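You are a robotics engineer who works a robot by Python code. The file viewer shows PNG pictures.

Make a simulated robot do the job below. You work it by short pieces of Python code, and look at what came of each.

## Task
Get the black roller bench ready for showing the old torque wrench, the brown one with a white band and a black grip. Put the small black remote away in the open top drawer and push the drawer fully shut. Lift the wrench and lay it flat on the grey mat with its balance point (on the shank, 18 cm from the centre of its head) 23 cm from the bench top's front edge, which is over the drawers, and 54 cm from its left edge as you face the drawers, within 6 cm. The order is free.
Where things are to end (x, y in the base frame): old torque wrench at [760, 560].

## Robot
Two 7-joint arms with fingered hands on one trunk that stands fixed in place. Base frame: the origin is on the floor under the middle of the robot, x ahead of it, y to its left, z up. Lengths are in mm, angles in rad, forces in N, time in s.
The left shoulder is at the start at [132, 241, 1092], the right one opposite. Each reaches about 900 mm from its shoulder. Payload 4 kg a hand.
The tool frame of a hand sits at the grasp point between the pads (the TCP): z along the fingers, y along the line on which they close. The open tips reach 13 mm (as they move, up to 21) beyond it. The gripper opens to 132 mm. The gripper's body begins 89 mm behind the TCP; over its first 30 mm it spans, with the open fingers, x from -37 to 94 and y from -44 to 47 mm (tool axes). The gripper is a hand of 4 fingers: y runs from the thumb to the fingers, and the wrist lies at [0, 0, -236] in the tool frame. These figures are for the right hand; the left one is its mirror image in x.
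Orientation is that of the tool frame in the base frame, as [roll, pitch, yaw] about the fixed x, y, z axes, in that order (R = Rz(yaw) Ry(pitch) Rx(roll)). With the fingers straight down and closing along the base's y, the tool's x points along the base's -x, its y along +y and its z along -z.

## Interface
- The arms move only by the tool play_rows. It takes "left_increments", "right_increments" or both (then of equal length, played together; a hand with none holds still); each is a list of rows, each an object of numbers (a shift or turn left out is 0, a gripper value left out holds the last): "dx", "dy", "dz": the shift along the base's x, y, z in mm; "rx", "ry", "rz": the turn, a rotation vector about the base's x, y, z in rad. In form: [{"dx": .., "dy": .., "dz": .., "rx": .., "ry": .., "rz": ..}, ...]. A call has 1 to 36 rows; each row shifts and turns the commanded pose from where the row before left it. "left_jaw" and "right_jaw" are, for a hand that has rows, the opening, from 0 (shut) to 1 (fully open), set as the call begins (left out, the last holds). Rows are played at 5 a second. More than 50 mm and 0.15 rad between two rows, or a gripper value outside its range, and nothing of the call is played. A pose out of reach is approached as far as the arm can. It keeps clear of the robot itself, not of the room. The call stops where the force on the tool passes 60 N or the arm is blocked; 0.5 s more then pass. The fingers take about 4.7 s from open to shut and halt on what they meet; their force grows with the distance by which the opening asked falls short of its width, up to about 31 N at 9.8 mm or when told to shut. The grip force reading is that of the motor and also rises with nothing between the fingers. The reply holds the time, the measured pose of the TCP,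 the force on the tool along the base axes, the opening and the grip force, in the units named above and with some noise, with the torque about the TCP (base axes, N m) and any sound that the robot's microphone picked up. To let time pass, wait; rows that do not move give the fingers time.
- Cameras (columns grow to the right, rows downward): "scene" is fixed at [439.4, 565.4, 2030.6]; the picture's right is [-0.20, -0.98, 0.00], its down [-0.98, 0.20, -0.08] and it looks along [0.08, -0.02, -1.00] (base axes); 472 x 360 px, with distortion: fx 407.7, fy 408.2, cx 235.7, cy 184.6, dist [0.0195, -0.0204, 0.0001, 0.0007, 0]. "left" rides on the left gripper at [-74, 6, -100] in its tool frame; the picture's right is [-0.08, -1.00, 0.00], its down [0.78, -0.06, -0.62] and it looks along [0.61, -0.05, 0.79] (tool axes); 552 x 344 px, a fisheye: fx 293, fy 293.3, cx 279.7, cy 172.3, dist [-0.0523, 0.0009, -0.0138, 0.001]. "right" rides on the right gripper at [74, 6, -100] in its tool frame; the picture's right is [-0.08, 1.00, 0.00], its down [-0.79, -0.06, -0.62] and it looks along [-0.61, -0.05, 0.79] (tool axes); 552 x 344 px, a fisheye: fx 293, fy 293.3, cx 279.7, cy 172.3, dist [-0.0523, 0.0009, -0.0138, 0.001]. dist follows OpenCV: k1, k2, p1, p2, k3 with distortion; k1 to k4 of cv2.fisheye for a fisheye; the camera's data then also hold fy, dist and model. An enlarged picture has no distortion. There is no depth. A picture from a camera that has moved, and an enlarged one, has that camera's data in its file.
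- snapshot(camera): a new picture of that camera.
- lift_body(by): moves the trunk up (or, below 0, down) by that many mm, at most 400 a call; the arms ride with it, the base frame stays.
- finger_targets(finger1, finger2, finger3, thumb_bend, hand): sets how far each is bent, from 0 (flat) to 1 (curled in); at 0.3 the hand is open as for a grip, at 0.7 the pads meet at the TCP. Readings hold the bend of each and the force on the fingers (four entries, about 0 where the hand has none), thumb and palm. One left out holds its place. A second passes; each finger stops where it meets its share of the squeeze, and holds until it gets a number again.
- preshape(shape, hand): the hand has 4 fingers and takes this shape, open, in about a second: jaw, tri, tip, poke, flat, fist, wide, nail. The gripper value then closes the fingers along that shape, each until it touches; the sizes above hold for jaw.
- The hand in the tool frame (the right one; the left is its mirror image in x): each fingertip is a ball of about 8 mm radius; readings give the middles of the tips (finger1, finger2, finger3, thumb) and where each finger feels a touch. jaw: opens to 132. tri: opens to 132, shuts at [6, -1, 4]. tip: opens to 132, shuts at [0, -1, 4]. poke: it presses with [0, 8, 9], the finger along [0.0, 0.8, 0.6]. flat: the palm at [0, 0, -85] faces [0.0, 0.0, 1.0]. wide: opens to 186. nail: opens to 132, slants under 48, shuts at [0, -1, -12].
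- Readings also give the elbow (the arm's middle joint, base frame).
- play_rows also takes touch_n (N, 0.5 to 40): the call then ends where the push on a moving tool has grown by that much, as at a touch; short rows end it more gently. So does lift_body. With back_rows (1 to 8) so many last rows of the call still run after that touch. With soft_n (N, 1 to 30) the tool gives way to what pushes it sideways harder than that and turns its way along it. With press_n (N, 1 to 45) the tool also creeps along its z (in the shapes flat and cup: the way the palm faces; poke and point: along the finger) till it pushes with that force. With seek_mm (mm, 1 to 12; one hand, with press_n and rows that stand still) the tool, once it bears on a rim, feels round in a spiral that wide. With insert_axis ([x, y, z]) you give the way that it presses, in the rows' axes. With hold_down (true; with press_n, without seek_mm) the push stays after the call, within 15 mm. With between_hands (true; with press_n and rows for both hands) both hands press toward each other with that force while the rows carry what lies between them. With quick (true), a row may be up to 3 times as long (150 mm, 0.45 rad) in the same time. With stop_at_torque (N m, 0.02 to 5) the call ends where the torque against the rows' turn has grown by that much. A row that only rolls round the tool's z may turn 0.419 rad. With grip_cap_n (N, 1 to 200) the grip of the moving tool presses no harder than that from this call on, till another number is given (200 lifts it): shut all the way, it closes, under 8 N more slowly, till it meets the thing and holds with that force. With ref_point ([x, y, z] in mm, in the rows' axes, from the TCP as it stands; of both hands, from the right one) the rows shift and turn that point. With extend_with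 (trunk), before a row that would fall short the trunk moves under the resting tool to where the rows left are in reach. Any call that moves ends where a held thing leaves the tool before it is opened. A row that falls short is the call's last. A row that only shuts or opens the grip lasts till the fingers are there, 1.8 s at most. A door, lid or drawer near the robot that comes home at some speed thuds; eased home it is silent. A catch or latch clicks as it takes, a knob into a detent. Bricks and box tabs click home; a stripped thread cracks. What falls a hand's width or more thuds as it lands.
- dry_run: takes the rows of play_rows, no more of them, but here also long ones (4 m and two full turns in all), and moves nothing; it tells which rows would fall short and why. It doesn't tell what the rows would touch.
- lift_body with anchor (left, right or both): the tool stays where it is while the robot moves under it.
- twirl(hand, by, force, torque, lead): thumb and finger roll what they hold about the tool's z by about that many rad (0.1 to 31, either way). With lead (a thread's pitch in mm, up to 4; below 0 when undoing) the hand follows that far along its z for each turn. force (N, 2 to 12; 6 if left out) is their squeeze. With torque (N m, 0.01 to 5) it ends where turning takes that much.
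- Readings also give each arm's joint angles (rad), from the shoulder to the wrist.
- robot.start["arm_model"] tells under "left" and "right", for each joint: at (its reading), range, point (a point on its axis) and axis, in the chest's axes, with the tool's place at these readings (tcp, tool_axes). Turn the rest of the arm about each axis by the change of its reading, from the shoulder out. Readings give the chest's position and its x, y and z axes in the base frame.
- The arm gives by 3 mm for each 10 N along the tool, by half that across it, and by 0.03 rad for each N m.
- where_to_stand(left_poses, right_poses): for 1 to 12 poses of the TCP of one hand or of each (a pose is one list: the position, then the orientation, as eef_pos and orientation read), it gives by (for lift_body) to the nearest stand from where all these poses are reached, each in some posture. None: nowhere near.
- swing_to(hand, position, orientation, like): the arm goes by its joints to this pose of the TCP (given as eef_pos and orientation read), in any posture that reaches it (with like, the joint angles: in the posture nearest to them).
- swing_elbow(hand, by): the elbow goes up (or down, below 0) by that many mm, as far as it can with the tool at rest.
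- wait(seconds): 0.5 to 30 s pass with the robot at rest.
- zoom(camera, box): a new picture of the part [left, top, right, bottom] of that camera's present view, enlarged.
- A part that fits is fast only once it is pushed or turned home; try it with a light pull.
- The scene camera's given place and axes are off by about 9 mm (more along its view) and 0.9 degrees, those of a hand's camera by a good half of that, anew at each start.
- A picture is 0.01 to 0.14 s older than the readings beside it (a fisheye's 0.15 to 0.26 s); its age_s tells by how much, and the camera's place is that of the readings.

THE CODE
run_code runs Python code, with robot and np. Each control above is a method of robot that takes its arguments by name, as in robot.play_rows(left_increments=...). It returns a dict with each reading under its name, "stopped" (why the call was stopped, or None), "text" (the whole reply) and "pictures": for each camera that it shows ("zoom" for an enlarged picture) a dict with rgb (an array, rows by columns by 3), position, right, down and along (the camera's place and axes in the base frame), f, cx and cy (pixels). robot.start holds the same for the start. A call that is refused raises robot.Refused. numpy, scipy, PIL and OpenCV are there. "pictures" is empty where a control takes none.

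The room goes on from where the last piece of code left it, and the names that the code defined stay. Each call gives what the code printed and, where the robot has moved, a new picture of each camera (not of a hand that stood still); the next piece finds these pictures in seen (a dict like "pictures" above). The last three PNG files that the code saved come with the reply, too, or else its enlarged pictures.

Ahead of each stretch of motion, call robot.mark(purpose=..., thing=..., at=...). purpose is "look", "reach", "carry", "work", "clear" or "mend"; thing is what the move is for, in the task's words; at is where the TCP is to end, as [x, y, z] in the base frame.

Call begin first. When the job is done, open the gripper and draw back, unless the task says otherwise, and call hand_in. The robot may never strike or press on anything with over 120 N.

Request:
begin()

```text
The code runs in /workdir/runs/start0.
clock: 0.0
left_eef_pos: [440.0, 461.0, 1111.8]
left_orientation: [-3.141, 0.0, 3.141]
left_contact_force: [0.3, 0.1, 0.7]
left_moment: [0.0, -0.02, 0.0]
left_width: 132.0
left_grasp_force: 0.1
left_shape: jaw
left_bend: [0.3, 0.3, 0.3, 0.3]
left_finger forces: [0.0, 0.0, 0.0, 0.0, 0.0, 0.1]
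left_fingertips: [[-23.5, 74.3, 4.7], [0.3, 74.7, 5.0], [23.6, 74.4, 5.5], [0.3, -75.8, 4.2]]
left_joint angles: [2.96, -0.278, -1.141, 1.808, 0.585, -1.388, 0.375]
left_elbow: [307.0, 173.1, 1379.1]
right_eef_pos: [512.8, 34.0, 1115.2]
right_orientation: [3.139, -0.001, -3.14]
right_contact_force: [0.3, 0.4, 1.0]
right_moment: [0.01, 0.01, 0.03]
right_width: 131.9
right_grasp_force: 0.1
right_shape: jaw
right_bend: [0.3, 0.3, 0.3, 0.3]
right_finger forces: [0.0, 0.0, 0.0, 0.0, 0.0, 0.0]
right_fingertips: [[22.9, 74.2, 4.8], [0.4, 73.6, 5.5], [-22.6, 73.4, 4.6], [0.0, -75.4, 4.3]]
right_joint angles: [2.892, 0.033, 1.018, 1.438, 2.637, 1.421, 2.58]
right_elbow: [336.6, -227.3, 1371.5]
trunk travel left (down, up): [-109.0, 242.0]
chest position: [113.7, -1.1, 1099.0]
chest axes: [[0.9471, 0.0, -0.3209], [0.0, 1.0, 0.0], [0.3209, 0.0, 0.9471]]
at 0 s; pictures: scene, right, left
```

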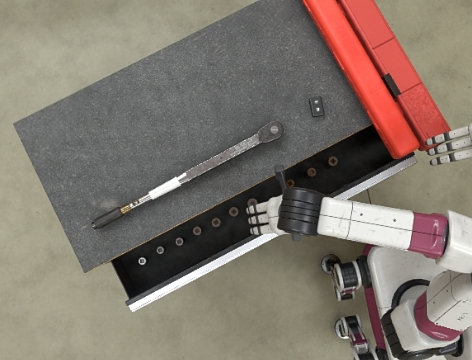

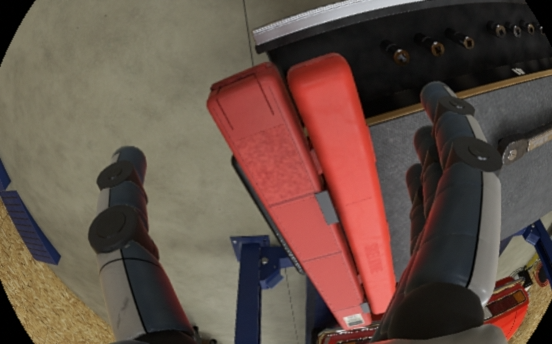

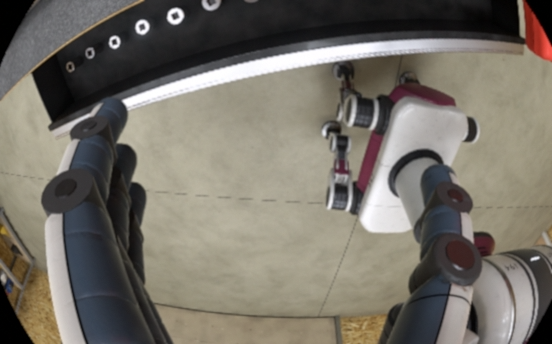

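```python
import numpy as np, cv2
from PIL import Image
print(robot.start.keys())
for k,v in robot.start['pictures'].items():
    print(k,{a:b for a,b in v.items() if a!='rgb'})
print(robot.start['arm_model'])
s=robot.start['pictures']['scene']['rgb']
Image.fromarray(s).resize((1416,1080),Image.LANCZOS).save('s.png')
z=robot.zoom(camera='scene',box=[230,60,440,220])
print({a:b for a,b in z['pictures']['zoom'].items() if a!='rgb'}, z['pictures']['zoom']['rgb'].shape)
Image.fromarray(z['pictures']['zoom']['rgb']).save('z1.png')
z2=robot.zoom(camera='scene',box=[70,100,300,280])
Image.fromarray(z2['pictures']['zoom']['rgb']).save('z2.png')
```

```text
dict_keys(['stopped', 'text', 'clock', 'left_eef_pos', 'left_orientation', 'left_contact_force', 'left_moment', 'left_width', 'left_grasp_force', 'left_shape', 'left_bend', 'left_finger forces', 'left_fingertips', 'left_joint angles', 'left_elbow', 'right_eef_pos', 'right_orientation', 'right_contact_force', 'right_moment', 'right_width', 'right_grasp_force', 'right_shape', 'right_bend', 'right_finger forces', 'right_fingertips', 'right_joint angles', 'right_elbow', 'trunk travel left (down, up)', 'chest position', 'chest axes', 'pictures', 'arm_model'])
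scene {'position': array([ 439.4,  565.4, 2030.6]), 'right': array([-0.1975, -0.9803,  0.    ]), 'down': array([-0.9768,  0.1968, -0.0841]), 'along': array([ 0.0825, -0.0166, -0.9965]), 'f': 407.7, 'cx': 235.7, 'cy': 184.6, 'fy': 408.2, 'dist': array([ 0.0195, -0.0204,  0.0001,  0.0007,  0.    ]), 'model': 'radial', 'age_s': 0.1}
right {'position': array([ 438.7,   40.7, 1213.9]), 'right': array([0.0757, 0.9971, 0.0011]), 'down': array([ 0.7865, -0.0603,  0.6146]), 'along': array([ 0.613 , -0.0458, -0.7889]), 'f': 293.0, 'cx': 279.7, 'cy': 172.3, 'fy': 293.3, 'dist': array([-0.0523,  0.0009, -0.0138,  0.001 ]), 'model': 'fisheye', 'age_s': 0.209}
left {'position': array([ 513.1,  468.6, 1212.3]), 'right': array([ 0.0774, -0.997 ,  0.0017]), 'down': array([-0.7845, -0.0599,  0.6172]), 'along': array([-0.6152, -0.0492, -0.7868]), 'f': 293.0, 'cx': 279.7, 'cy': 172.3, 'fy': 293.3, 'dist': array([-0.0523,  0.0009, -0.0138,  0.001 ]), 'model': 'fisheye', 'age_s': 0.223}
{'left': {'at': [2.96008, -0.27803, -1.14214, 1.80903, 0.58434, -1.38684, 0.37542], 'range': [[-1.15192, 2.96706], [-0.40143, 2.56563], [-2.56563, 2.56563], [0.03491, 2.51327], [-2.86234, 2.86234], [-2.00713, 2.00713], [-3.00197, 3.00197]], 'point': [[20.0, 170.2, 0.0], [20.0, 241.2, 0.0], [37.9, 212.9, 97.4], [93.4, 173.6, 329.8], [142.4, 264.5, 353.1], [228.6, 461.5, 340.7], [246.2, 461.5, 288.6]], 'axis': [[0.0, -1.0, 0.0], [-0.9836, 0.0, 0.1806], [-0.1736, 0.2744, -0.9458], [-0.874, 0.3997, 0.2764], [-0.4001, -0.9147, 0.0575], [0.8811, -0.3666, 0.2986], [-0.321, 0.0, 0.9471]], 'slides': [False, False, False, False, False, False, False], 'tcp': [304.4, 461.5, 116.9], 'tool_axes': [[-0.9471, 0.0, -0.321], [0.0, 1.0, 0.0], [0.321, 0.0, -0.9471]]}, 'right': {'at': [2.89201, 0.03368, 1.01823, 1.43745, 2.63719,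 1.42157, 2.58029], 'range': [[-1.15192, 2.96706], [-0.40143, 2.56563], [-2.56563, 2.56563], [0.03491, 2.51327], [-2.86234, 2.86234], [-2.00713, 2.00713], [-3.00197, 3.00197]], 'point': [[20.0, -170.2, 0.0], [20.0, -241.2, 0.0], [45.4, -244.7, 99.7], [120.4, -226.9, 329.3], [181.0, -146.3, 361.7], [298.1, 34.3, 367.7], [315.8, 34.4, 315.6]], 'axis': [[0.0, -1.0, 0.0], [0.969, 0.0, -0.2471], [0.2469, -0.0337, 0.9684], [-0.8204, 0.5246, 0.2274], [0.544, 0.8386, 0.0278], [-0.8033, 0.5301, -0.2713], [0.3205, 0.0009, -0.9473]], 'slides': [False, False, False, False, False, False, False], 'tcp': [373.9, 34.5, 143.8], 'tool_axes': [[-0.9472, -0.0025, -0.3205], [-0.0027, 1.0, 0.0], [0.3205, 0.0009, -0.9473]]}}
{'position': array([ 439.4,  565.4, 2030.6]), 'right': array([-0.1975, -0.9803,  0.    ]), 'down': array([-0.9768,  0.1968, -0.0841]), 'along': array([ 0.0825, -0.0166, -0.9965]), 'f': 912.3, 'cx': 14.8, 'cy': 277.9, 'age_s': 0.1} (357, 472, 3)
at 0 s; pictures: s.png, z1.png, z2.png
```

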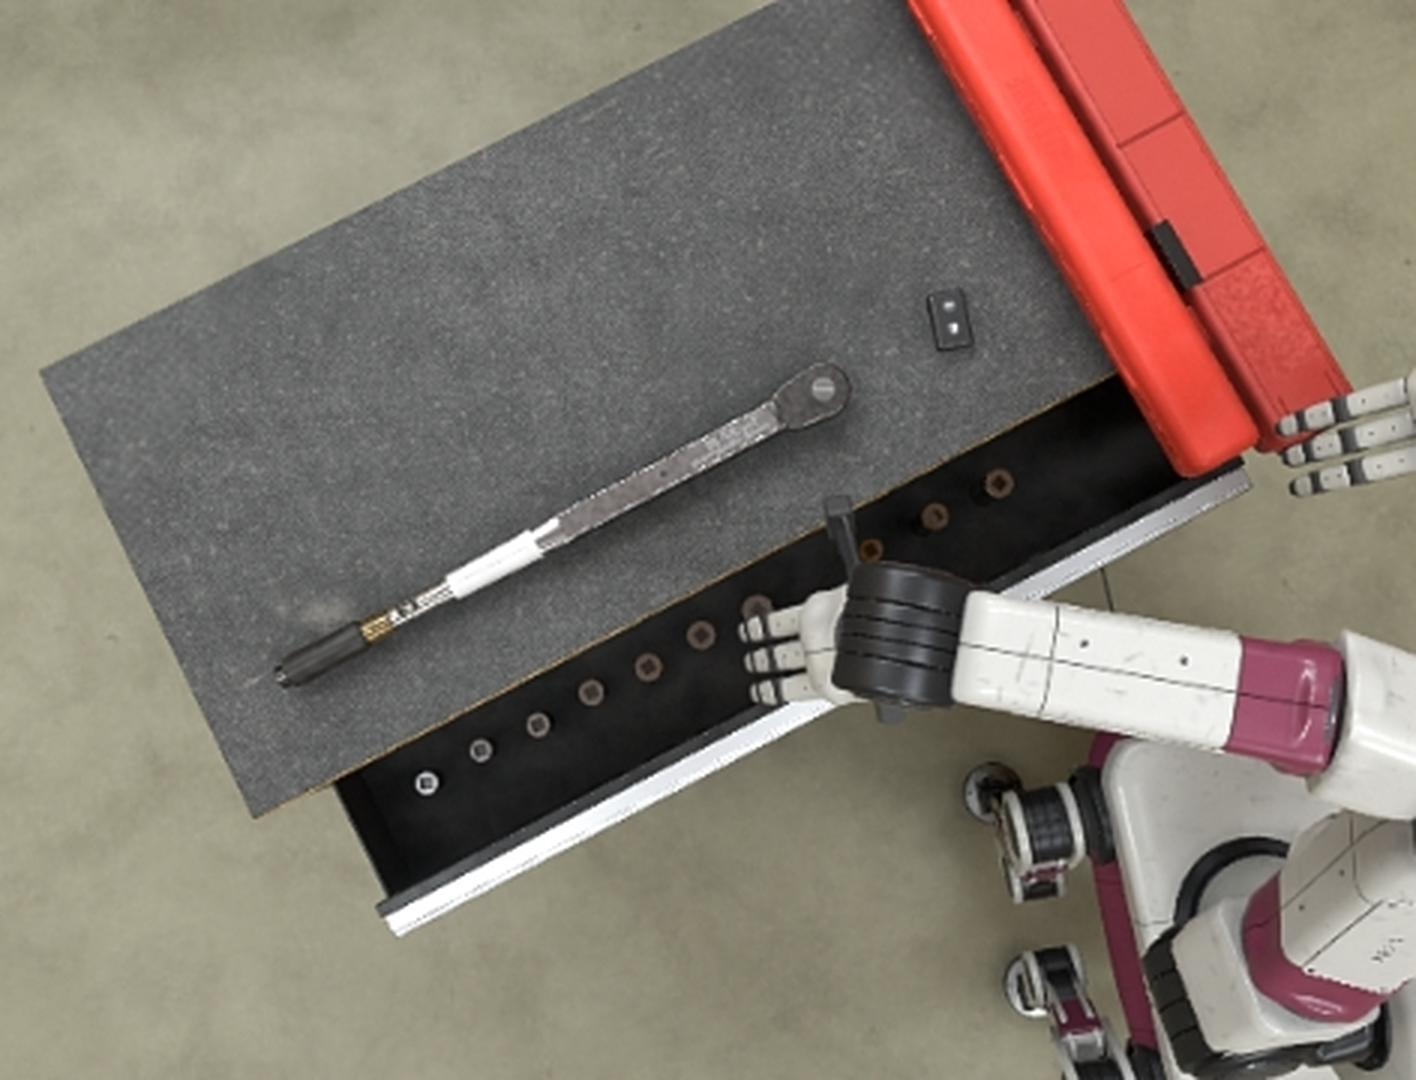

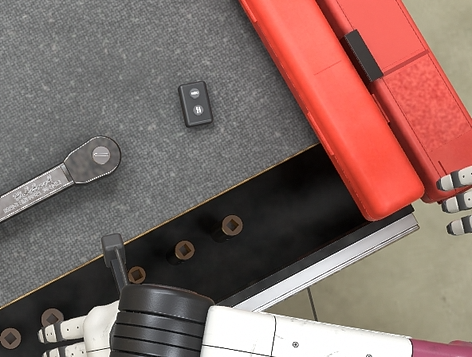

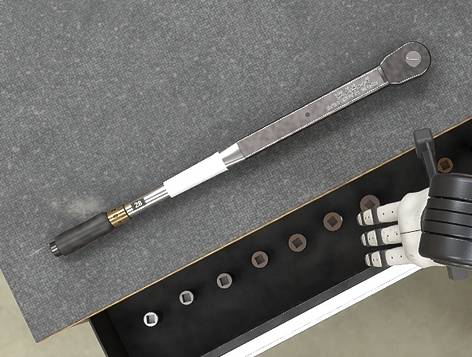

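```python
P0=robot.start['pictures']
def ray(c,u,v):
    fx=c['f'];fy=c.get('fy',fx)
    K=np.array([[fx,0,c['cx']],[0,fy,c['cy']],[0,0,1.]])
    p=np.array([[[u,v]]],float)
    m=c.get('model')
    if m=='fisheye': q=cv2.fisheye.undistortPoints(p,K,np.array(c['dist'],float))[0,0]
    elif m=='radial': q=cv2.undistortPoints(p,K,np.array(c['dist'],float))[0,0]
    else: q=np.array([(u-c['cx'])/fx,(v-c['cy'])/fy])
    d=q[0]*np.array(c['right'])+q[1]*np.array(c['down'])+np.array(c['along'])
    return np.array(c['position'],float),d/np.linalg.norm(d)
def onz(c,u,v,z):
    o,d=ray(c,u,v); return o+d*(z-o[2])/d[2]
def proj(c,p):
    d=np.array(p,float)-np.array(c['position'])
    q=np.array([d@c['right'],d@c['down'],d@c['along']])
    fx=c['f'];fy=c.get('fy',fx)
    K=np.array([[fx,0,c['cx']],[0,fy,c['cy']],[0,0,1.]])
    m=c.get('model')
    if m=='fisheye': return cv2.fisheye.projectPoints(q.reshape(1,1,3),np.zeros(3),np.zeros(3),K,np.array(c['dist'],float))[0].ravel()
    if m=='radial': return cv2.projectPoints(q.reshape(1,1,3),np.zeros(3),np.zeros(3),K,np.array(c['dist'],float))[0].ravel()
    return np.array([fx*q[0]/q[2]+c['cx'],fy*q[1]/q[2]+c['cy']])
def tri(*obs):
    A=np.zeros((3,3));b=np.zeros(3);R=[]
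    for c,u,v in obs:
        o,d=ray(c,u,v);M=np.eye(3)-np.outer(d,d);A+=M;b+=M@o;R.append((o,M))
    p=np.linalg.solve(A,b)
    return p.round(1),[round(float(np.linalg.norm(M@(p-o))),1) for o,M in R]
def save(c,name,k=2):
    im=Image.fromarray(c['rgb']);im.resize((im.width*k,im.height*k),Image.LANCZOS).save(name)
def zoom(cam,box,name=None,k=2):
    c=robot.zoom(camera=cam,box=box)['pictures']['zoom']
    if name: save(c,name,k)
    return c
np.set_printoptions(suppress=True,precision=3)
save(P0['right'],'r.png',2); save(P0['left'],'l.png',2)
zr=zoom('right',[340,0,552,190],'zr.png')
print(zr['rgb'].shape)
```

```text
(552, 552, 3)
at 0 s; pictures: r.png, l.png, zr.png
```

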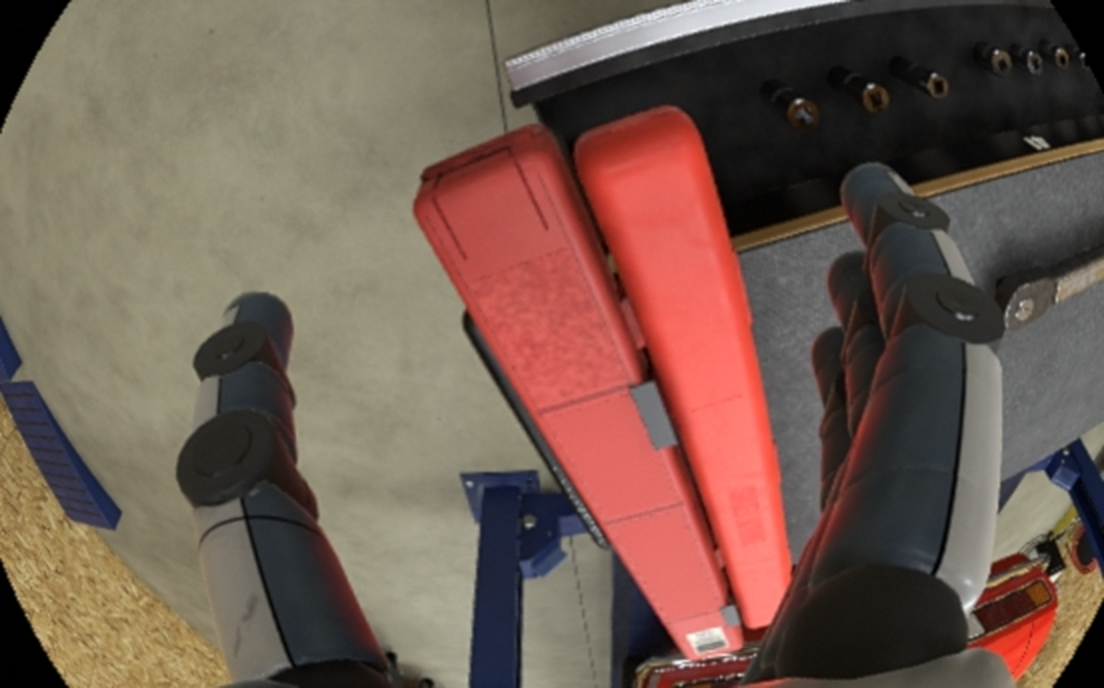

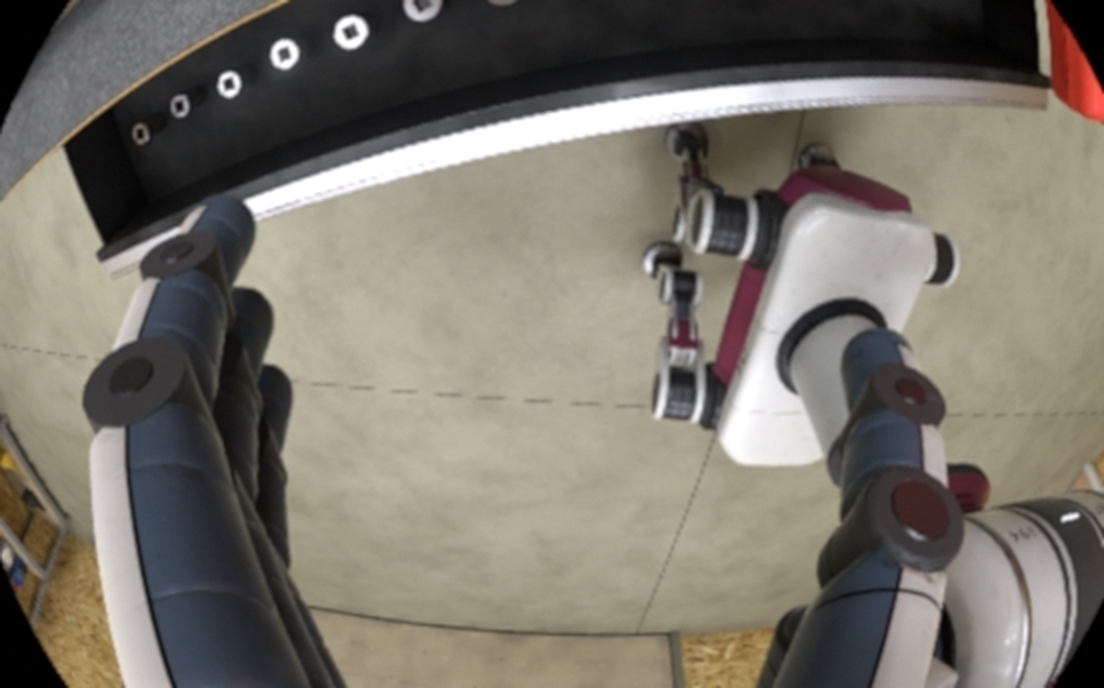

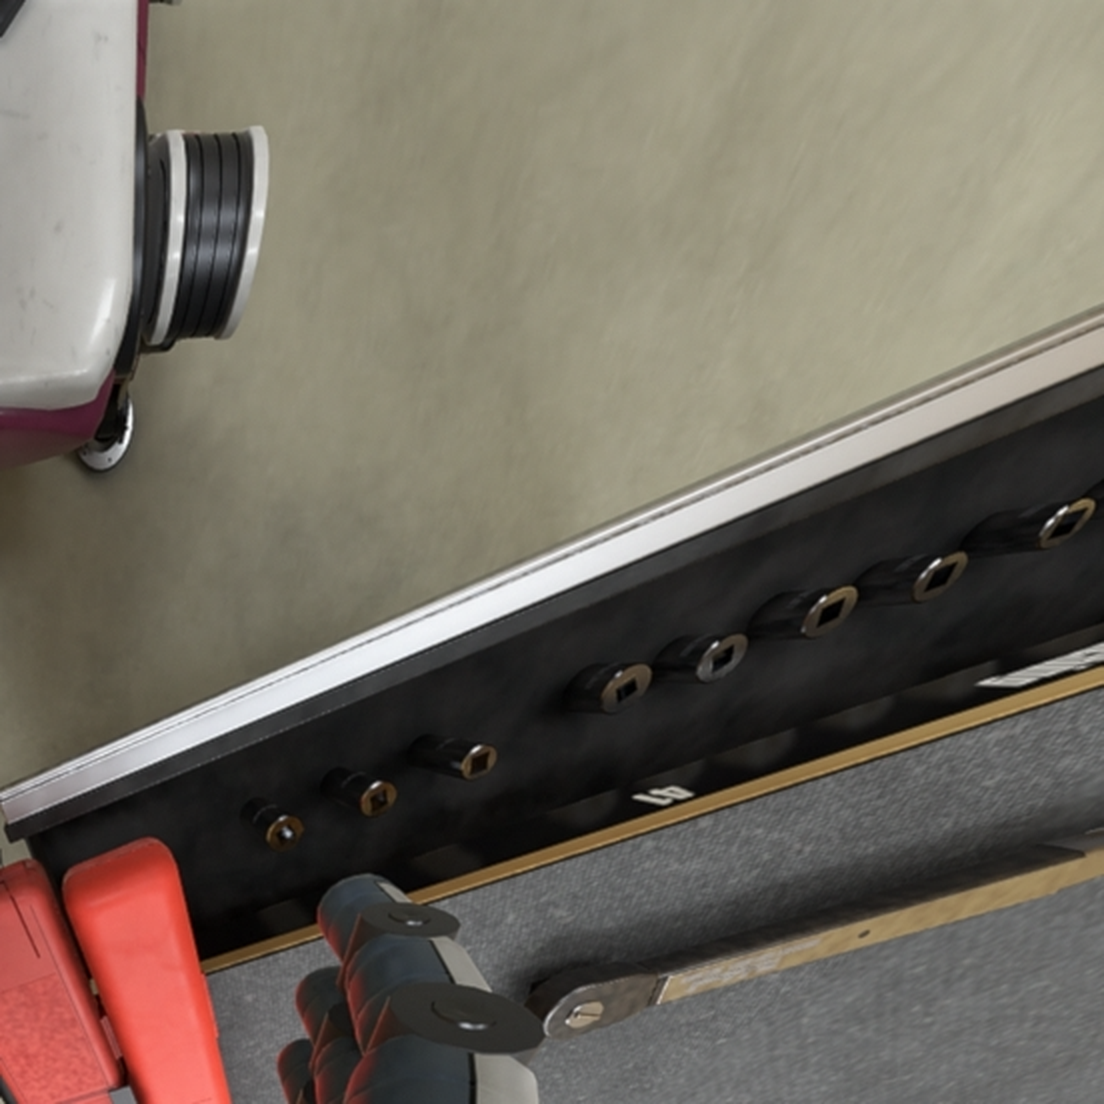

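```python
S=P0['scene'];R0=P0['right'];L0=P0['left']
def k(c,x,y,kk): return (c,(x+.5)/kk-.5,(y+.5)/kk-.5)
print('head',tri(k(S,823,388,3),k(zr,585,1015,2)), tri(k(S,823,388,3),k(R0,1023,310,2)))
print('hole',tri(k(S,662,473,3),k(zr,864,934,2)))
print('sock1',tri(k(S,998,483,3),k(zr,285,831,2)))
print('sock2',tri(k(S,934,516,3),k(zr,377,797,2)))
print('sock3',tri(k(S,870,550,3),k(zr,479,761,2)))
print('sock4',tri(k(S,757,607,3),k(zr,626,688,2)))
print('sock5',tri(k(S,701,635,3),k(zr,722,657,2)), tri(k(S,701,635,3),k(L0,422,3,2)), tri(k(zr,722,657,2),k(L0,422,3,2)))
print('sock6',tri(k(S,648,667,3),k(zr,831,611,2)), tri(k(S,648,667,3),k(L0,350,32,2)), tri(k(zr,831,611,2),k(L0,350,32,2)))
print('sock7',tri(k(S,591,692,3),k(zr,940,576,2)), tri(k(S,591,692,3),k(L0,284,54,2)), tri(k(zr,940,576,2),k(L0,284,54,2)))
print('sock10',tri(k(S,427,783,3),k(L0,141,132,2)))
print('handle R',tri(k(S,1251,485,3),k(R0,506,63,2)),tri(k(S,1251,485,3),k(L0,1046,106,2)),tri(k(R0,506,63,2),k(L0,1046,106,2)))
print('handle L',tri(k(S,398,937,3),k(L0,112,277,2)))
print('front L',tri(k(S,376,906,3),k(L0,97,253,2)))
print('latch',tri(k(S,1165,222,3),k(R0,677,445,2)),tri(k(S,1201,281,3),k(R0,654,382,2)))
```

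```text
head (array([662.6, 412.1, 916.2]), [0.4, 0.4]) (array([663.5, 411.5, 913.8]), [0.9, 0.9])
hole (array([616.7, 573.3, 905.5]), [1.1, 1.1])
sock1 (array([559.2, 233.4, 766.6]), [1.4, 1.4])
sock2 (array([539.1, 305.2, 762.6]), [1.5, 1.5])
sock3 (array([518.2, 377.8, 762. ]), [2.2, 2.2])
sock4 (array([483.4, 503.3, 720.5]), [0.8, 0.8])
sock5 (array([467.4, 567.9, 718.4]), [2.2, 2.2]) (array([471.3, 570.8, 743. ]), [7.1, 7.1]) (array([472.7, 582.8, 703.8]), [2.2, 2.2])
sock6 (array([445.2, 630.2, 717.4]), [2.2, 2.2]) (array([449.4, 631.6, 744. ]), [7.0, 7.0]) (array([449. , 650.2, 700.1]), [1.4, 1.4])
sock7 (array([431. , 695.2, 715.3]), [2.0, 2.0]) (array([435.4, 694.8, 743.7]), [6.7, 6.7]) (array([433.5, 721. , 695.4]), [0.8, 0.8])
sock10 (array([377.8, 880.3, 740.4]), [7.5, 7.5])
handle R (array([503.3,   0.4, 817.4]), [2.0, 2.0]) (array([510. , -13.5, 787.1]), [7.0, 7.0]) (array([512.9,  -3.1, 796. ]), [4.1, 4.1])
handle L (array([239.6, 921.6, 800.2]), [7.8, 7.8])
front L (array([271.7, 936.2, 800.6]), [5.9, 5.9])
latch (array([736.2,  92.5, 956.3]), [7.3, 7.3]) (array([676.2,  74.4, 958.8]), [7.6, 7.6])
at 0 s; pictures: none, as the robot has not moved
```

```python
for z in (860,870,880,890,900):
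    a=onz(*k(S,252,818,3),z);b=onz(*k(S,40,372,3),z);c=onz(*k(S,1117,371,3),z)
    e=(c-a)/np.linalg.norm(c-a); n=np.array([-e[1],e[0],0])
    t=np.array([760,560,z])
    print(z,a,b,c,e,'depth',(b-a)@n,(b-a)@e,'target',(t-a)@e,(t-a)@n)
za=zoom('scene',[277,76,357,137],'za.png')
zb=zoom('scene',[200,105,300,181],'zb.png')
zc=zoom('scene',[300,110,472,241],'zc.png')
```

```text
860 [ 377.763 1015.848  860.   ] [ 838.432 1145.972  860.   ] [633.205 121.836 860.   ] [ 0.275 -0.962  0.   ] depth 478.69210437378484 1.4432793233528403 target 543.3203247822632 242.29303957359164
870 [ 378.29 1012.    870.  ] [ 835.023 1141.013  870.   ] [631.55  125.625 870.   ] [ 0.275 -0.962  0.   ] depth 474.60281593730963 1.4309499254086877 target 539.4757215412277 242.84392849327122
880 [ 378.816 1008.152  880.   ] [ 831.615 1136.053  880.   ] [629.894 129.414 880.   ] [ 0.275 -0.962  0.   ] depth 470.5135275008346 1.4186205274644015 target 535.6311183001919 243.39481741295077
890 [ 379.343 1004.304  890.   ] [ 828.206 1131.094  890.   ] [628.239 133.203 890.   ] [ 0.275 -0.962  0.   ] depth 466.4242390643593 1.4062911295201637 target 531.7865150591564 243.94570633263044
900 [ 379.869 1000.456  900.   ] [ 824.797 1126.134  900.   ] [626.583 136.993 900.   ] [ 0.275 -0.962  0.   ] depth 462.33495062788404 1.3939617315759014 target 527.9419118181206 244.49659525231
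at 0 s; pictures: za.png, zb.png, zc.png
```

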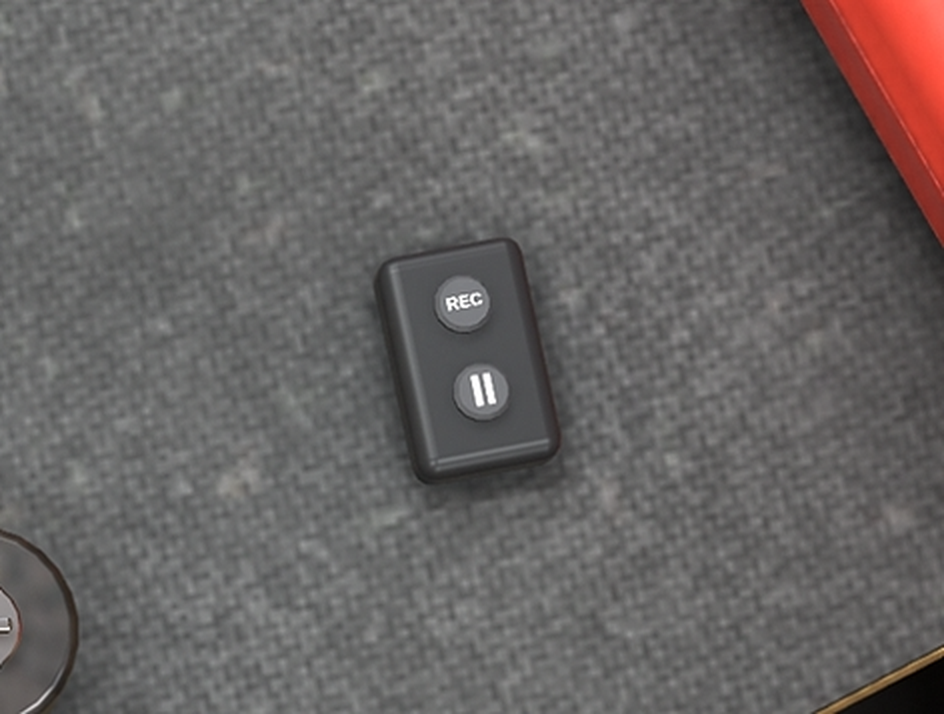

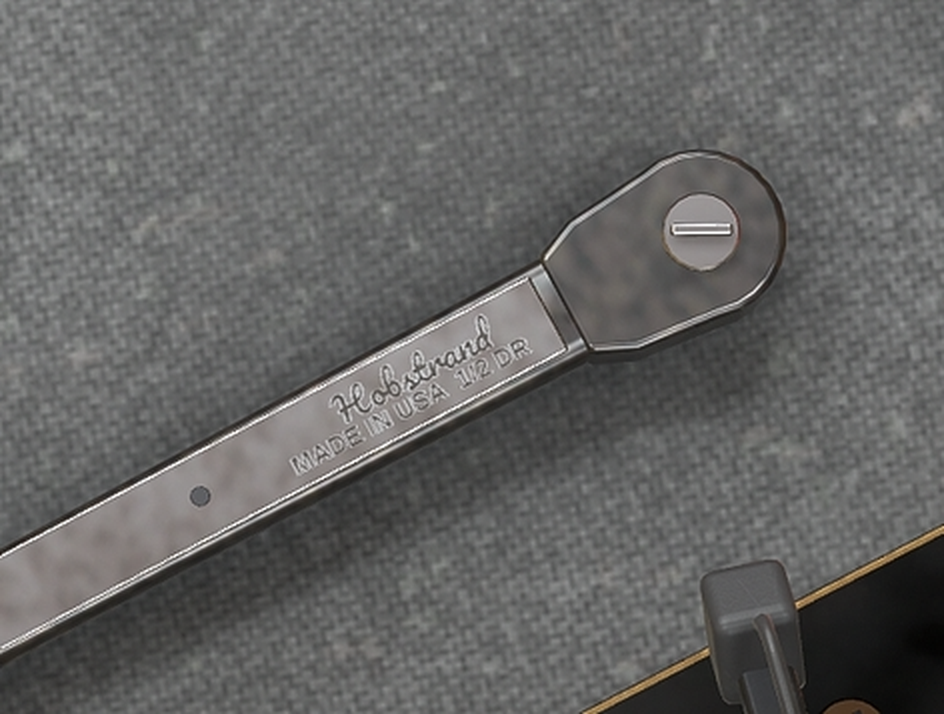

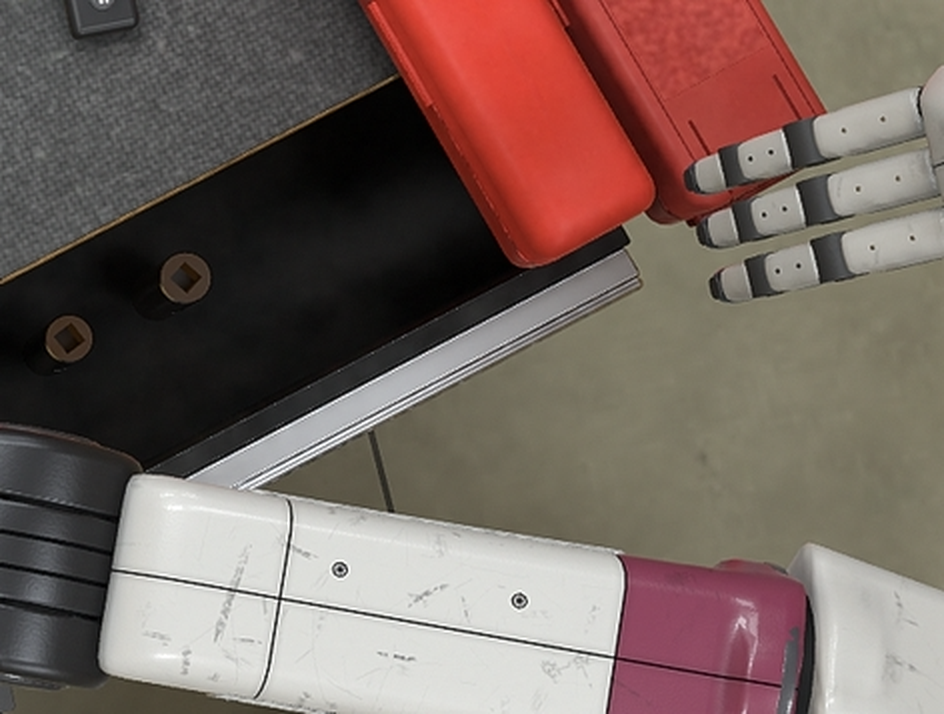

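```python
zd=zoom('scene',[230,180,290,240],'zd.png')
ze=zoom('scene',[75,235,175,320],'ze.png')
zl=zoom('left',[0,0,200,160],'zl.png')
from scipy.spatial.transform import Rotation as Rot
def pose(r,h): return np.array(r[h+'_eef_pos'],float),Rot.from_euler('xyz',r[h+'_orientation']).as_matrix()
for h,c in (('left',zd),('right',zc)):
    p,R=pose(robot.start,h)
    for t in robot.start[h+'_fingertips']:
        w=p+R@np.array(t); print(h,w,(proj(c,w)+.5)*2-.5,(proj(P0[h],w)+.5)*2-.5)
```

```text
left [ 463.544  535.283 1107.056] [312.943 309.069] [238.45  207.829]
left [ 439.744  535.697 1106.756] [335.851 432.815] [256.1   296.555]
left [ 416.444  535.411 1106.256] [361.903 553.654] [277.2   369.387]
left [ 439.655  385.198 1107.645] [1113.149  276.143] [866.349 337.242]
right [ 489.777  108.176 1110.615] [706.707 258.482] [885.045 219.664]
right [ 512.277  107.613 1109.891] [694.465 206.155] [863.463 302.619]
right [ 535.279  107.448 1110.768] [682.843 152.391] [844.355 378.107]
right [ 512.916  -41.389 1110.705] [1041.314  134.795] [254.632 344.686]
at 0 s; pictures: zd.png, ze.png, zl.png
```

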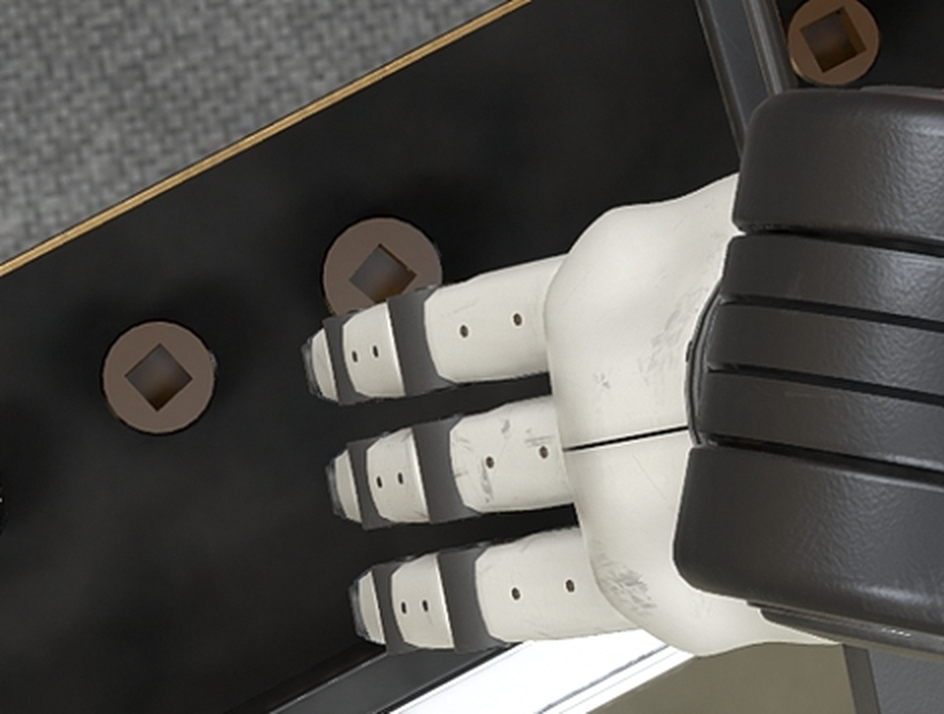

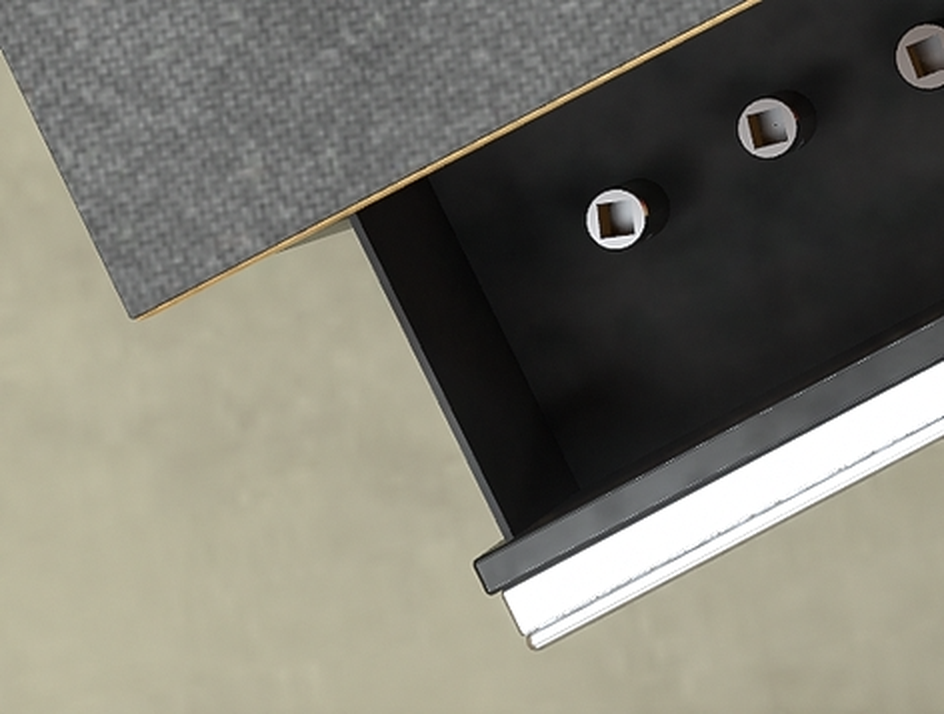

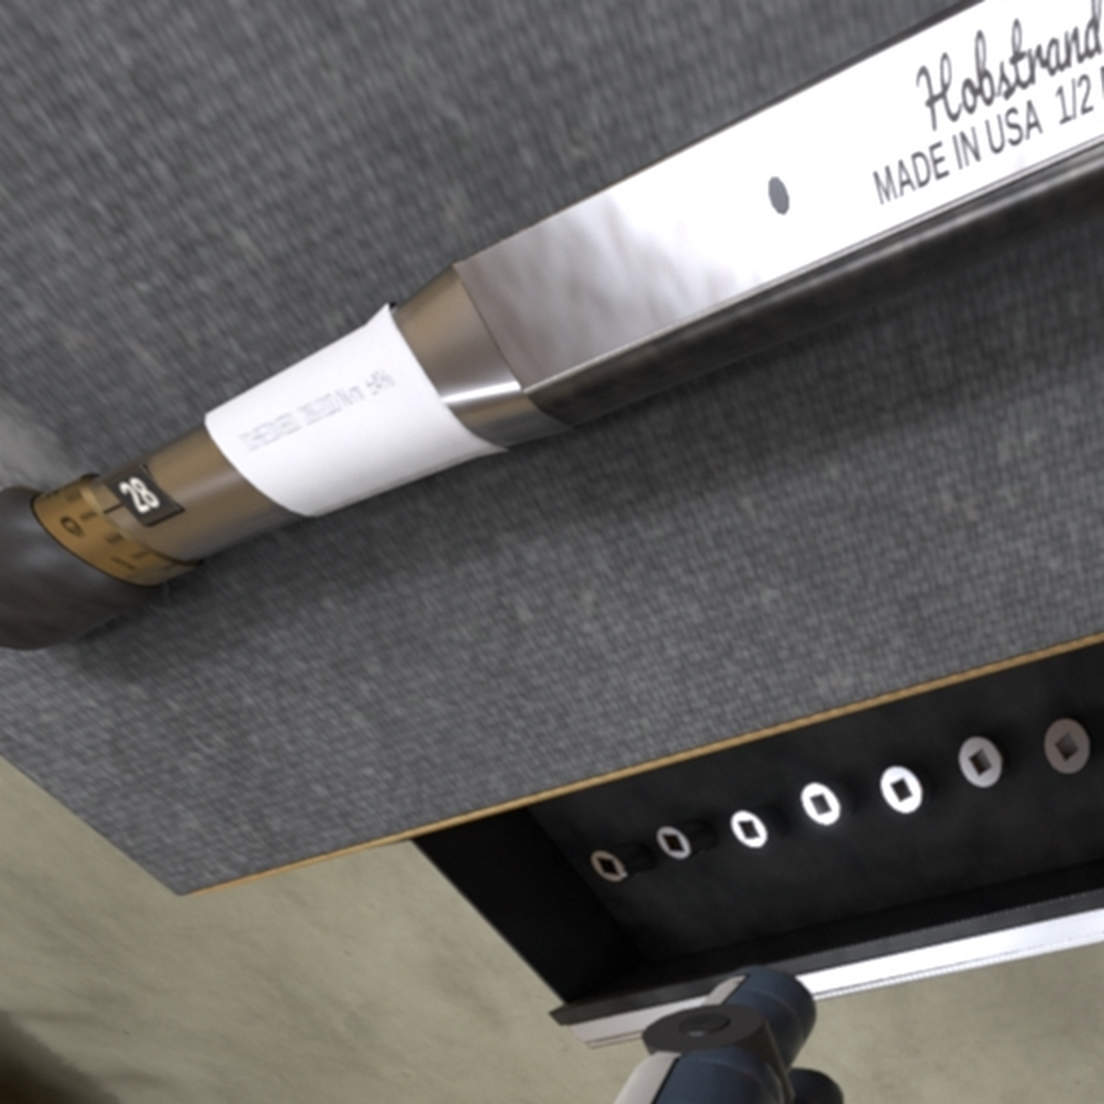

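```python
zl2=zoom('left',[300,0,552,160],'zl2.png')
zr2=zoom('right',[230,0,420,130],'zr2.png')
zl3=zoom('left',[190,0,370,60],'zl3.png')
```

```text
at 0 s; pictures: zl2.png, zr2.png, zl3.png
```

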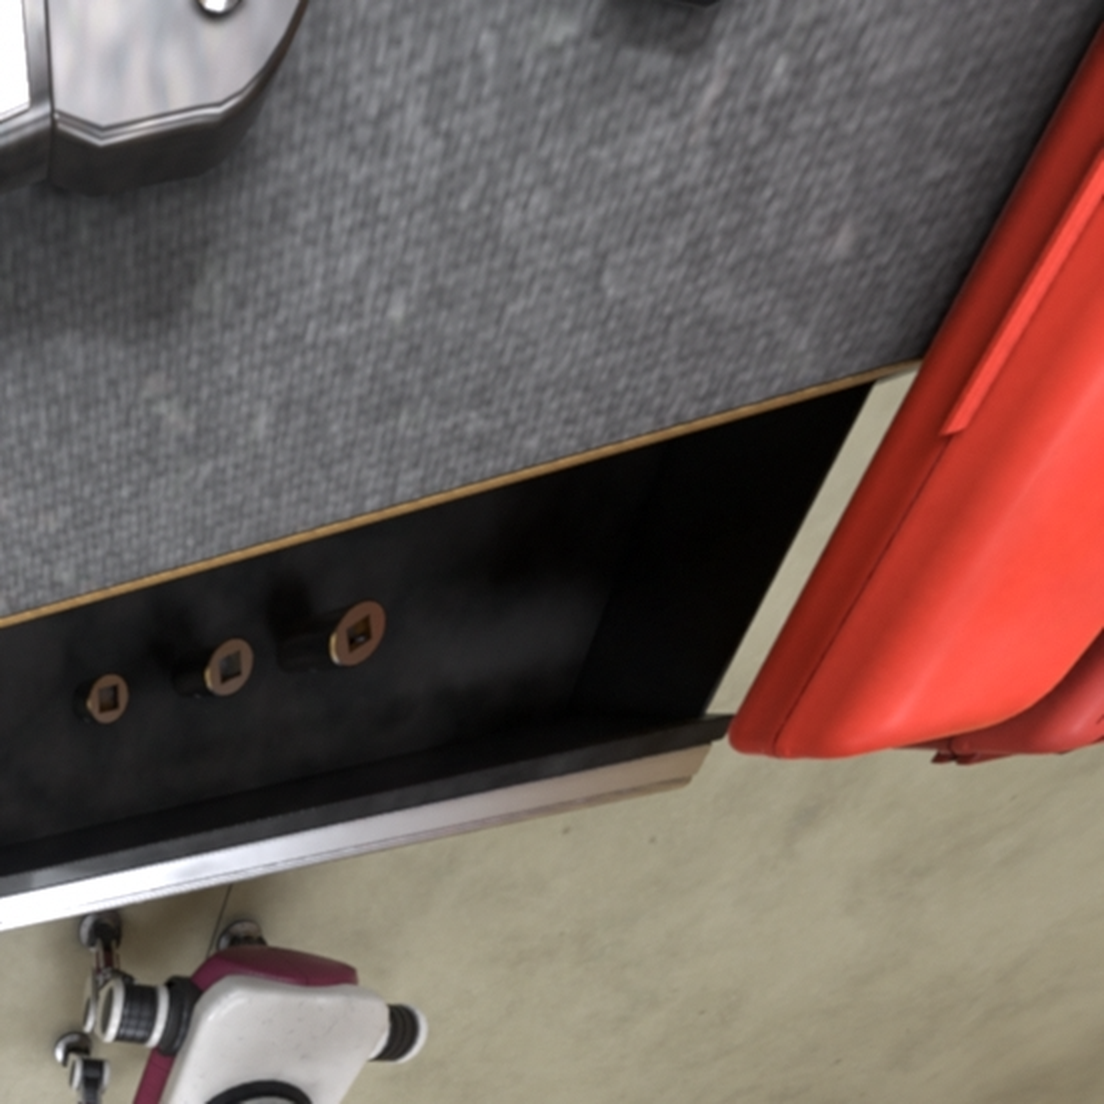

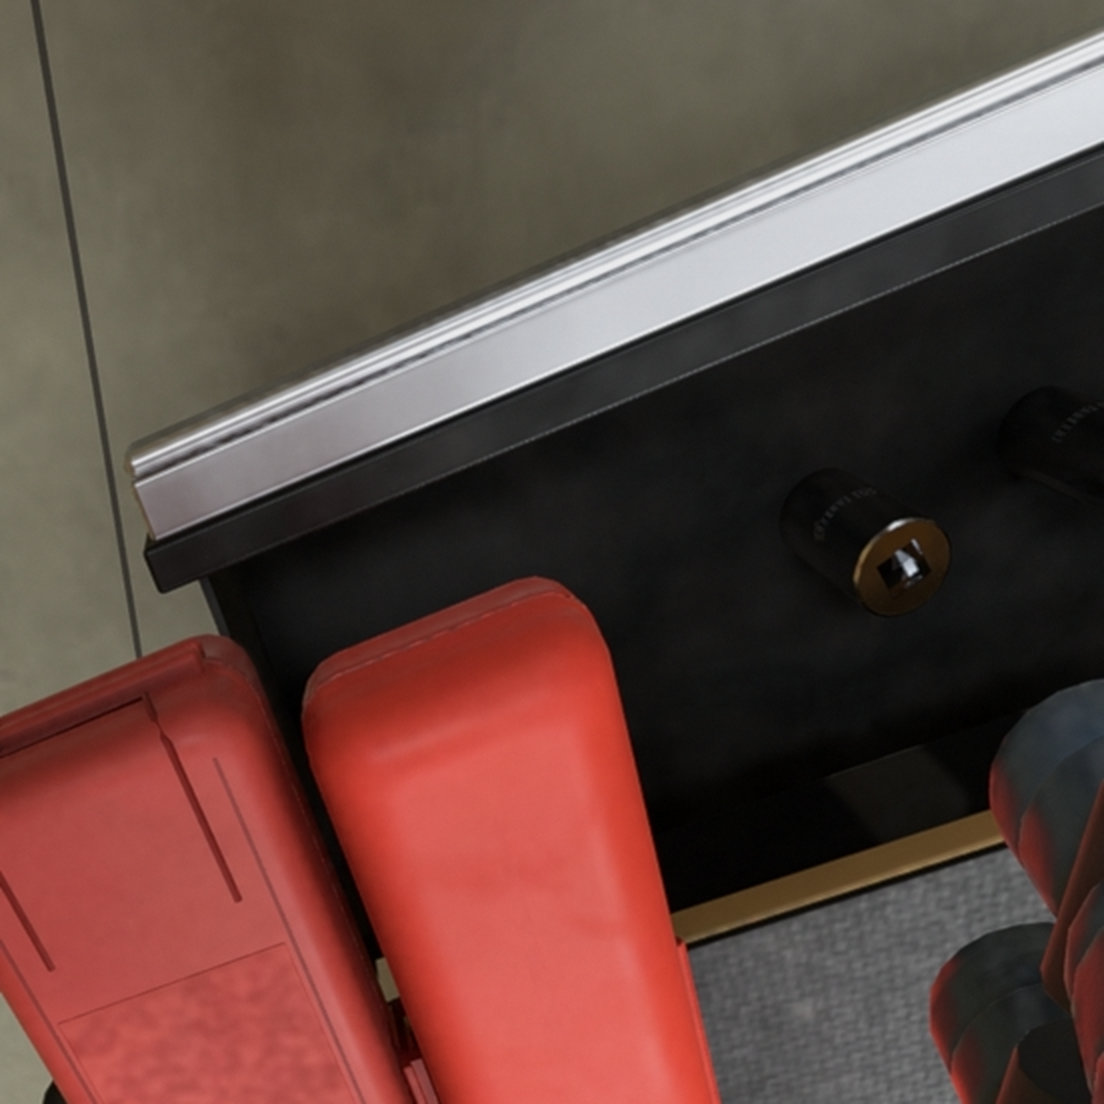

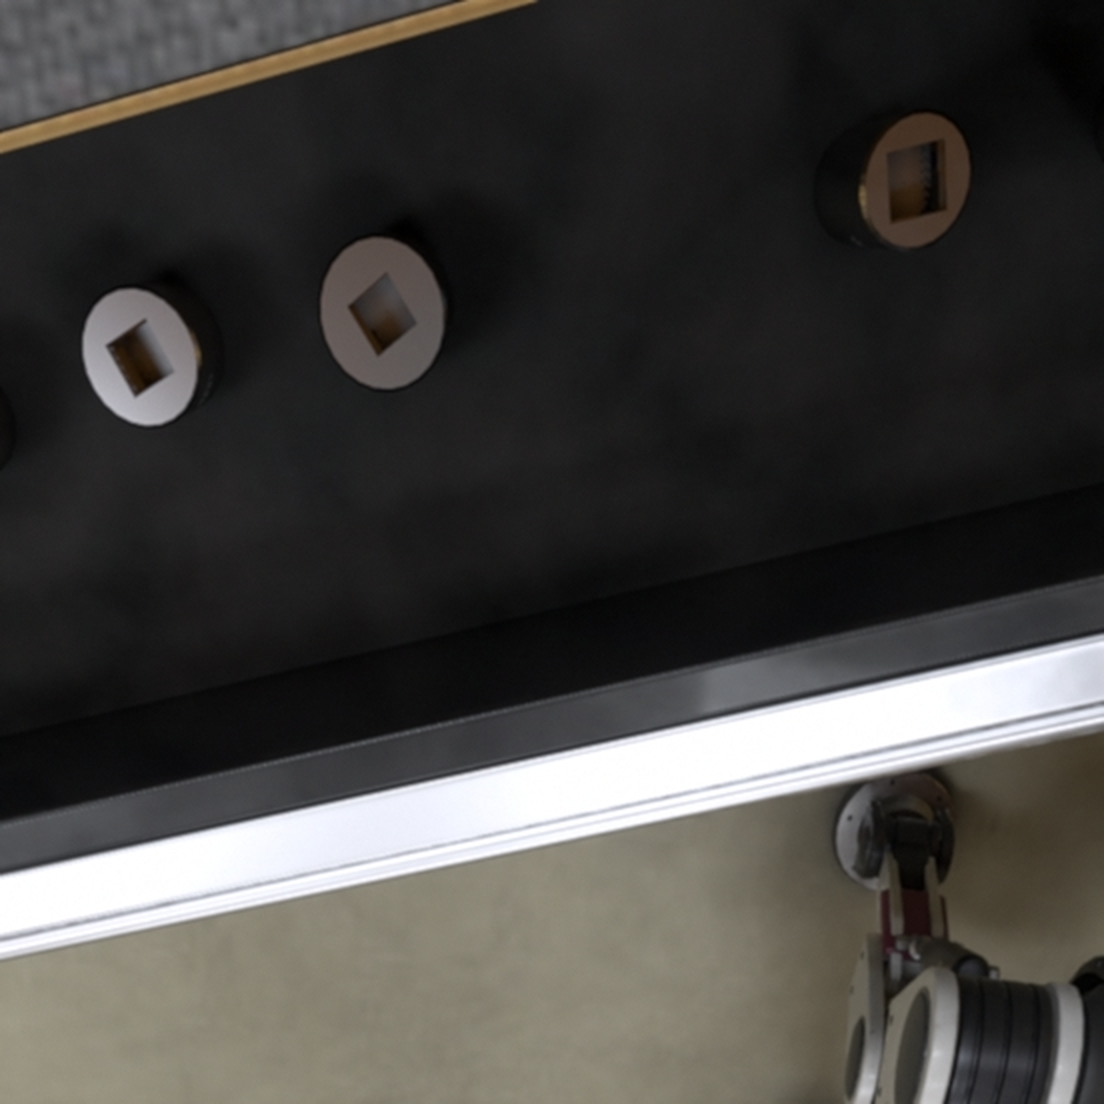

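```python
from scipy.optimize import least_squares
RL=pose(robot.start,'left')[1];RR=pose(robot.start,'right')[1]
def tag(c,name,R=np.eye(3)): c['cam']=name;c['Rt']=R;return c
for c in (S,za,zb,zc,zd,ze): tag(c,'scene')
for c in (L0,zl,zl2,zl3): tag(c,'left',RL)
for c in (R0,zr,zr2): tag(c,'right',RR)
OBS={
'head':[k(zb,702,231,2),k(zr,585,1015,2)],
'hole':[k(zb,200,496,2),k(zr,864,934,2),k(zl,779,195,2)],
's1':[k(zc,185,278,2),k(zr2,902,567,2),k(zl2,358,633,2)],
's2':[k(zc,69,339,2),k(zr,377,797,2),k(zl2,229,667,2)],
's3':[k(zd,833,39,2),k(zr,479,761,2),k(zl3,916,180,2)],
's4':[k(zd,382,275,2),k(zr,626,688,2),k(zl3,383,313,2)],
's5':[k(zd,159,377,2),k(zr,722,657,2),k(zl3,141,356,2)],
's6':[k(S,648,667,3),k(zr,831,611,2),k(zl,901,789,2)],
's7':[k(S,591,692,3),k(zr,940,576,2),k(zl,821,804,2)],
's8':[k(ze,926,56,2),k(zr,1067,522,2),k(zl,749,829,2)],
's9':[k(ze,768,127,2),k(zl,674,843,2)],
's10':[k(ze,616,218,2),k(zl,608,865,2)],
'matFL':[k(ze,134,318,2),k(zl,180,894,2)],
'frontL':[k(ze,474,561,2),k(zl,549,1012,2)],
'handleL':[k(ze,534,649,2),k(zl,592,1047,2)],
'handleR':[k(zc,641,286,2),k(zr2,131,458,2),k(zl2,689,784,2)],
'frontRo':[k(zc,629,243,2),k(zr2,146,549,2),k(zl2,724,736,2)],
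'28':[k(S,403,610,3),k(zl,139,494,2)],
}
KN=[]
def kn(h,i,c,x,y,s):
    p,R=pose(robot.start,h);KN.append((p+R@np.array(robot.start[h+'_fingertips'][i]),k(c,x,y,2),s))
kn('left',0,zd,345,360,2);kn('left',1,zd,369,482,2);kn('left',2,zd,393,604,2)
kn('right',0,zc,732,284,2);kn('right',1,zc,719,229,2);kn('right',2,zc,706,175,2)
kn('right',3,R0,258,326,1.5);kn('right',0,R0,876,197,1.5)
kn('left',3,L0,876,362,1.5);kn('left',0,L0,222,229,1.5)
CI={'scene':0,'left':1,'right':2}
E=np.zeros((3,6))
def cray(ob,E_=None):
    E_=E if E_ is None else E_
    c=ob[0];o,d=ray(*ob);e=E_[CI[c['cam']]];R=c['Rt']
    return o+R@e[:3],R@Rot.from_rotvec(e[3:]).apply(R.T@d)
def ctri(obs,E_=None):
    A=np.zeros((3,3));b=np.zeros(3);L=[]
    for ob in obs:
        o,d=cray(ob,E_);M=np.eye(3)-np.outer(d,d);A+=M;b+=M@o;L.append((o,M))
    p=np.linalg.solve(A,b);return p,np.array([M@(p-o) for o,M in L])
def conz(ob,z):
    o,d=cray(ob);return o+d*(z-o[2])/d[2]
EXTRA=[lambda P:(P['handleL'][2]-P['handleR'][2])/3,lambda P:(P['frontL'][2]-P['frontRo'][2])/3]
def res(x):
    E_=x.reshape(3,6);r=[];P={}
    for n,obs in OBS.items():
        P[n],e=ctri(obs,E_);r+=list(e.ravel()/0.8)
    for p,ob,s in KN:
        o,d=cray(ob,E_);r+=list((np.eye(3)-np.outer(d,d))@(p-o)/s)
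    r+=[f(P) for f in EXTRA]
    r+=list(E_[0]/[6,6,10,.01,.01,.01])+list(E_[1]/[3.5,3.5,3.5,.006,.006,.006])+list(E_[2]/[3.5,3.5,3.5,.006,.006,.006])
    return np.array(r)
def fit():
    global E
    s=least_squares(res,E.ravel(),x_scale=np.tile([1,1,1,.002,.002,.002],3));E=s.x.reshape(3,6);print(E,s.cost)
    for n,obs in OBS.items():
        p,e=ctri(obs);print(n,p.round(1),np.linalg.norm(e,axis=1).round(1))
fit()
```

```text
[[ 5.678 -2.117 -2.496  0.007 -0.005  0.004]
 [-0.803 -0.731  8.279 -0.002  0.003 -0.002]
 [-1.775 -0.962 -5.158 -0.012 -0.006  0.004]] 13.050309514050886
head [670.9 419.2 922.9] [0.2 0.2]
hole [623.7 578.2 916.4] [0.2 0.4 0.2]
s1 [569.7 240.9 767.6] [0.2 0.3 0.2]
s2 [548.1 312.6 765.5] [0.3 0.7 0.4]
s3 [527.1 384.9 767.6] [0.2 0.3 0.1]
s4 [490.9 510.3 729.1] [0.4 0.2 0.2]
s5 [476.3 574.2 728.6] [0.1 0.  0.1]
s6 [454.5 636.8 728.4] [0.5 0.3 0.2]
s7 [440.1 700.8 728. ] [0.8 0.2 0.8]
s8 [417.3 762.5 727.9] [0.2 0.3 0.5]
s9 [402.9 824.5 731.4] [0. 0.]
s10 [381.1 886.6 730.6] [0.4 0.4]
matFL [ 387.1 1011.4  880. ] [0.3 0.3]
frontL [276.2 940.6 794.5] [0.2 0.2]
handleL [241.9 925.8 791.7] [0.2 0.2]
handleR [513.6   0.8 794.8] [0.4 0.3 0.1]
frontRo [538.5   1.7 794.4] [0.4 0.1 0.4]
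28 [548.3 837.6 906.5] [0.1 0.1]
at 0 s; pictures: none, as the robot has not moved
```

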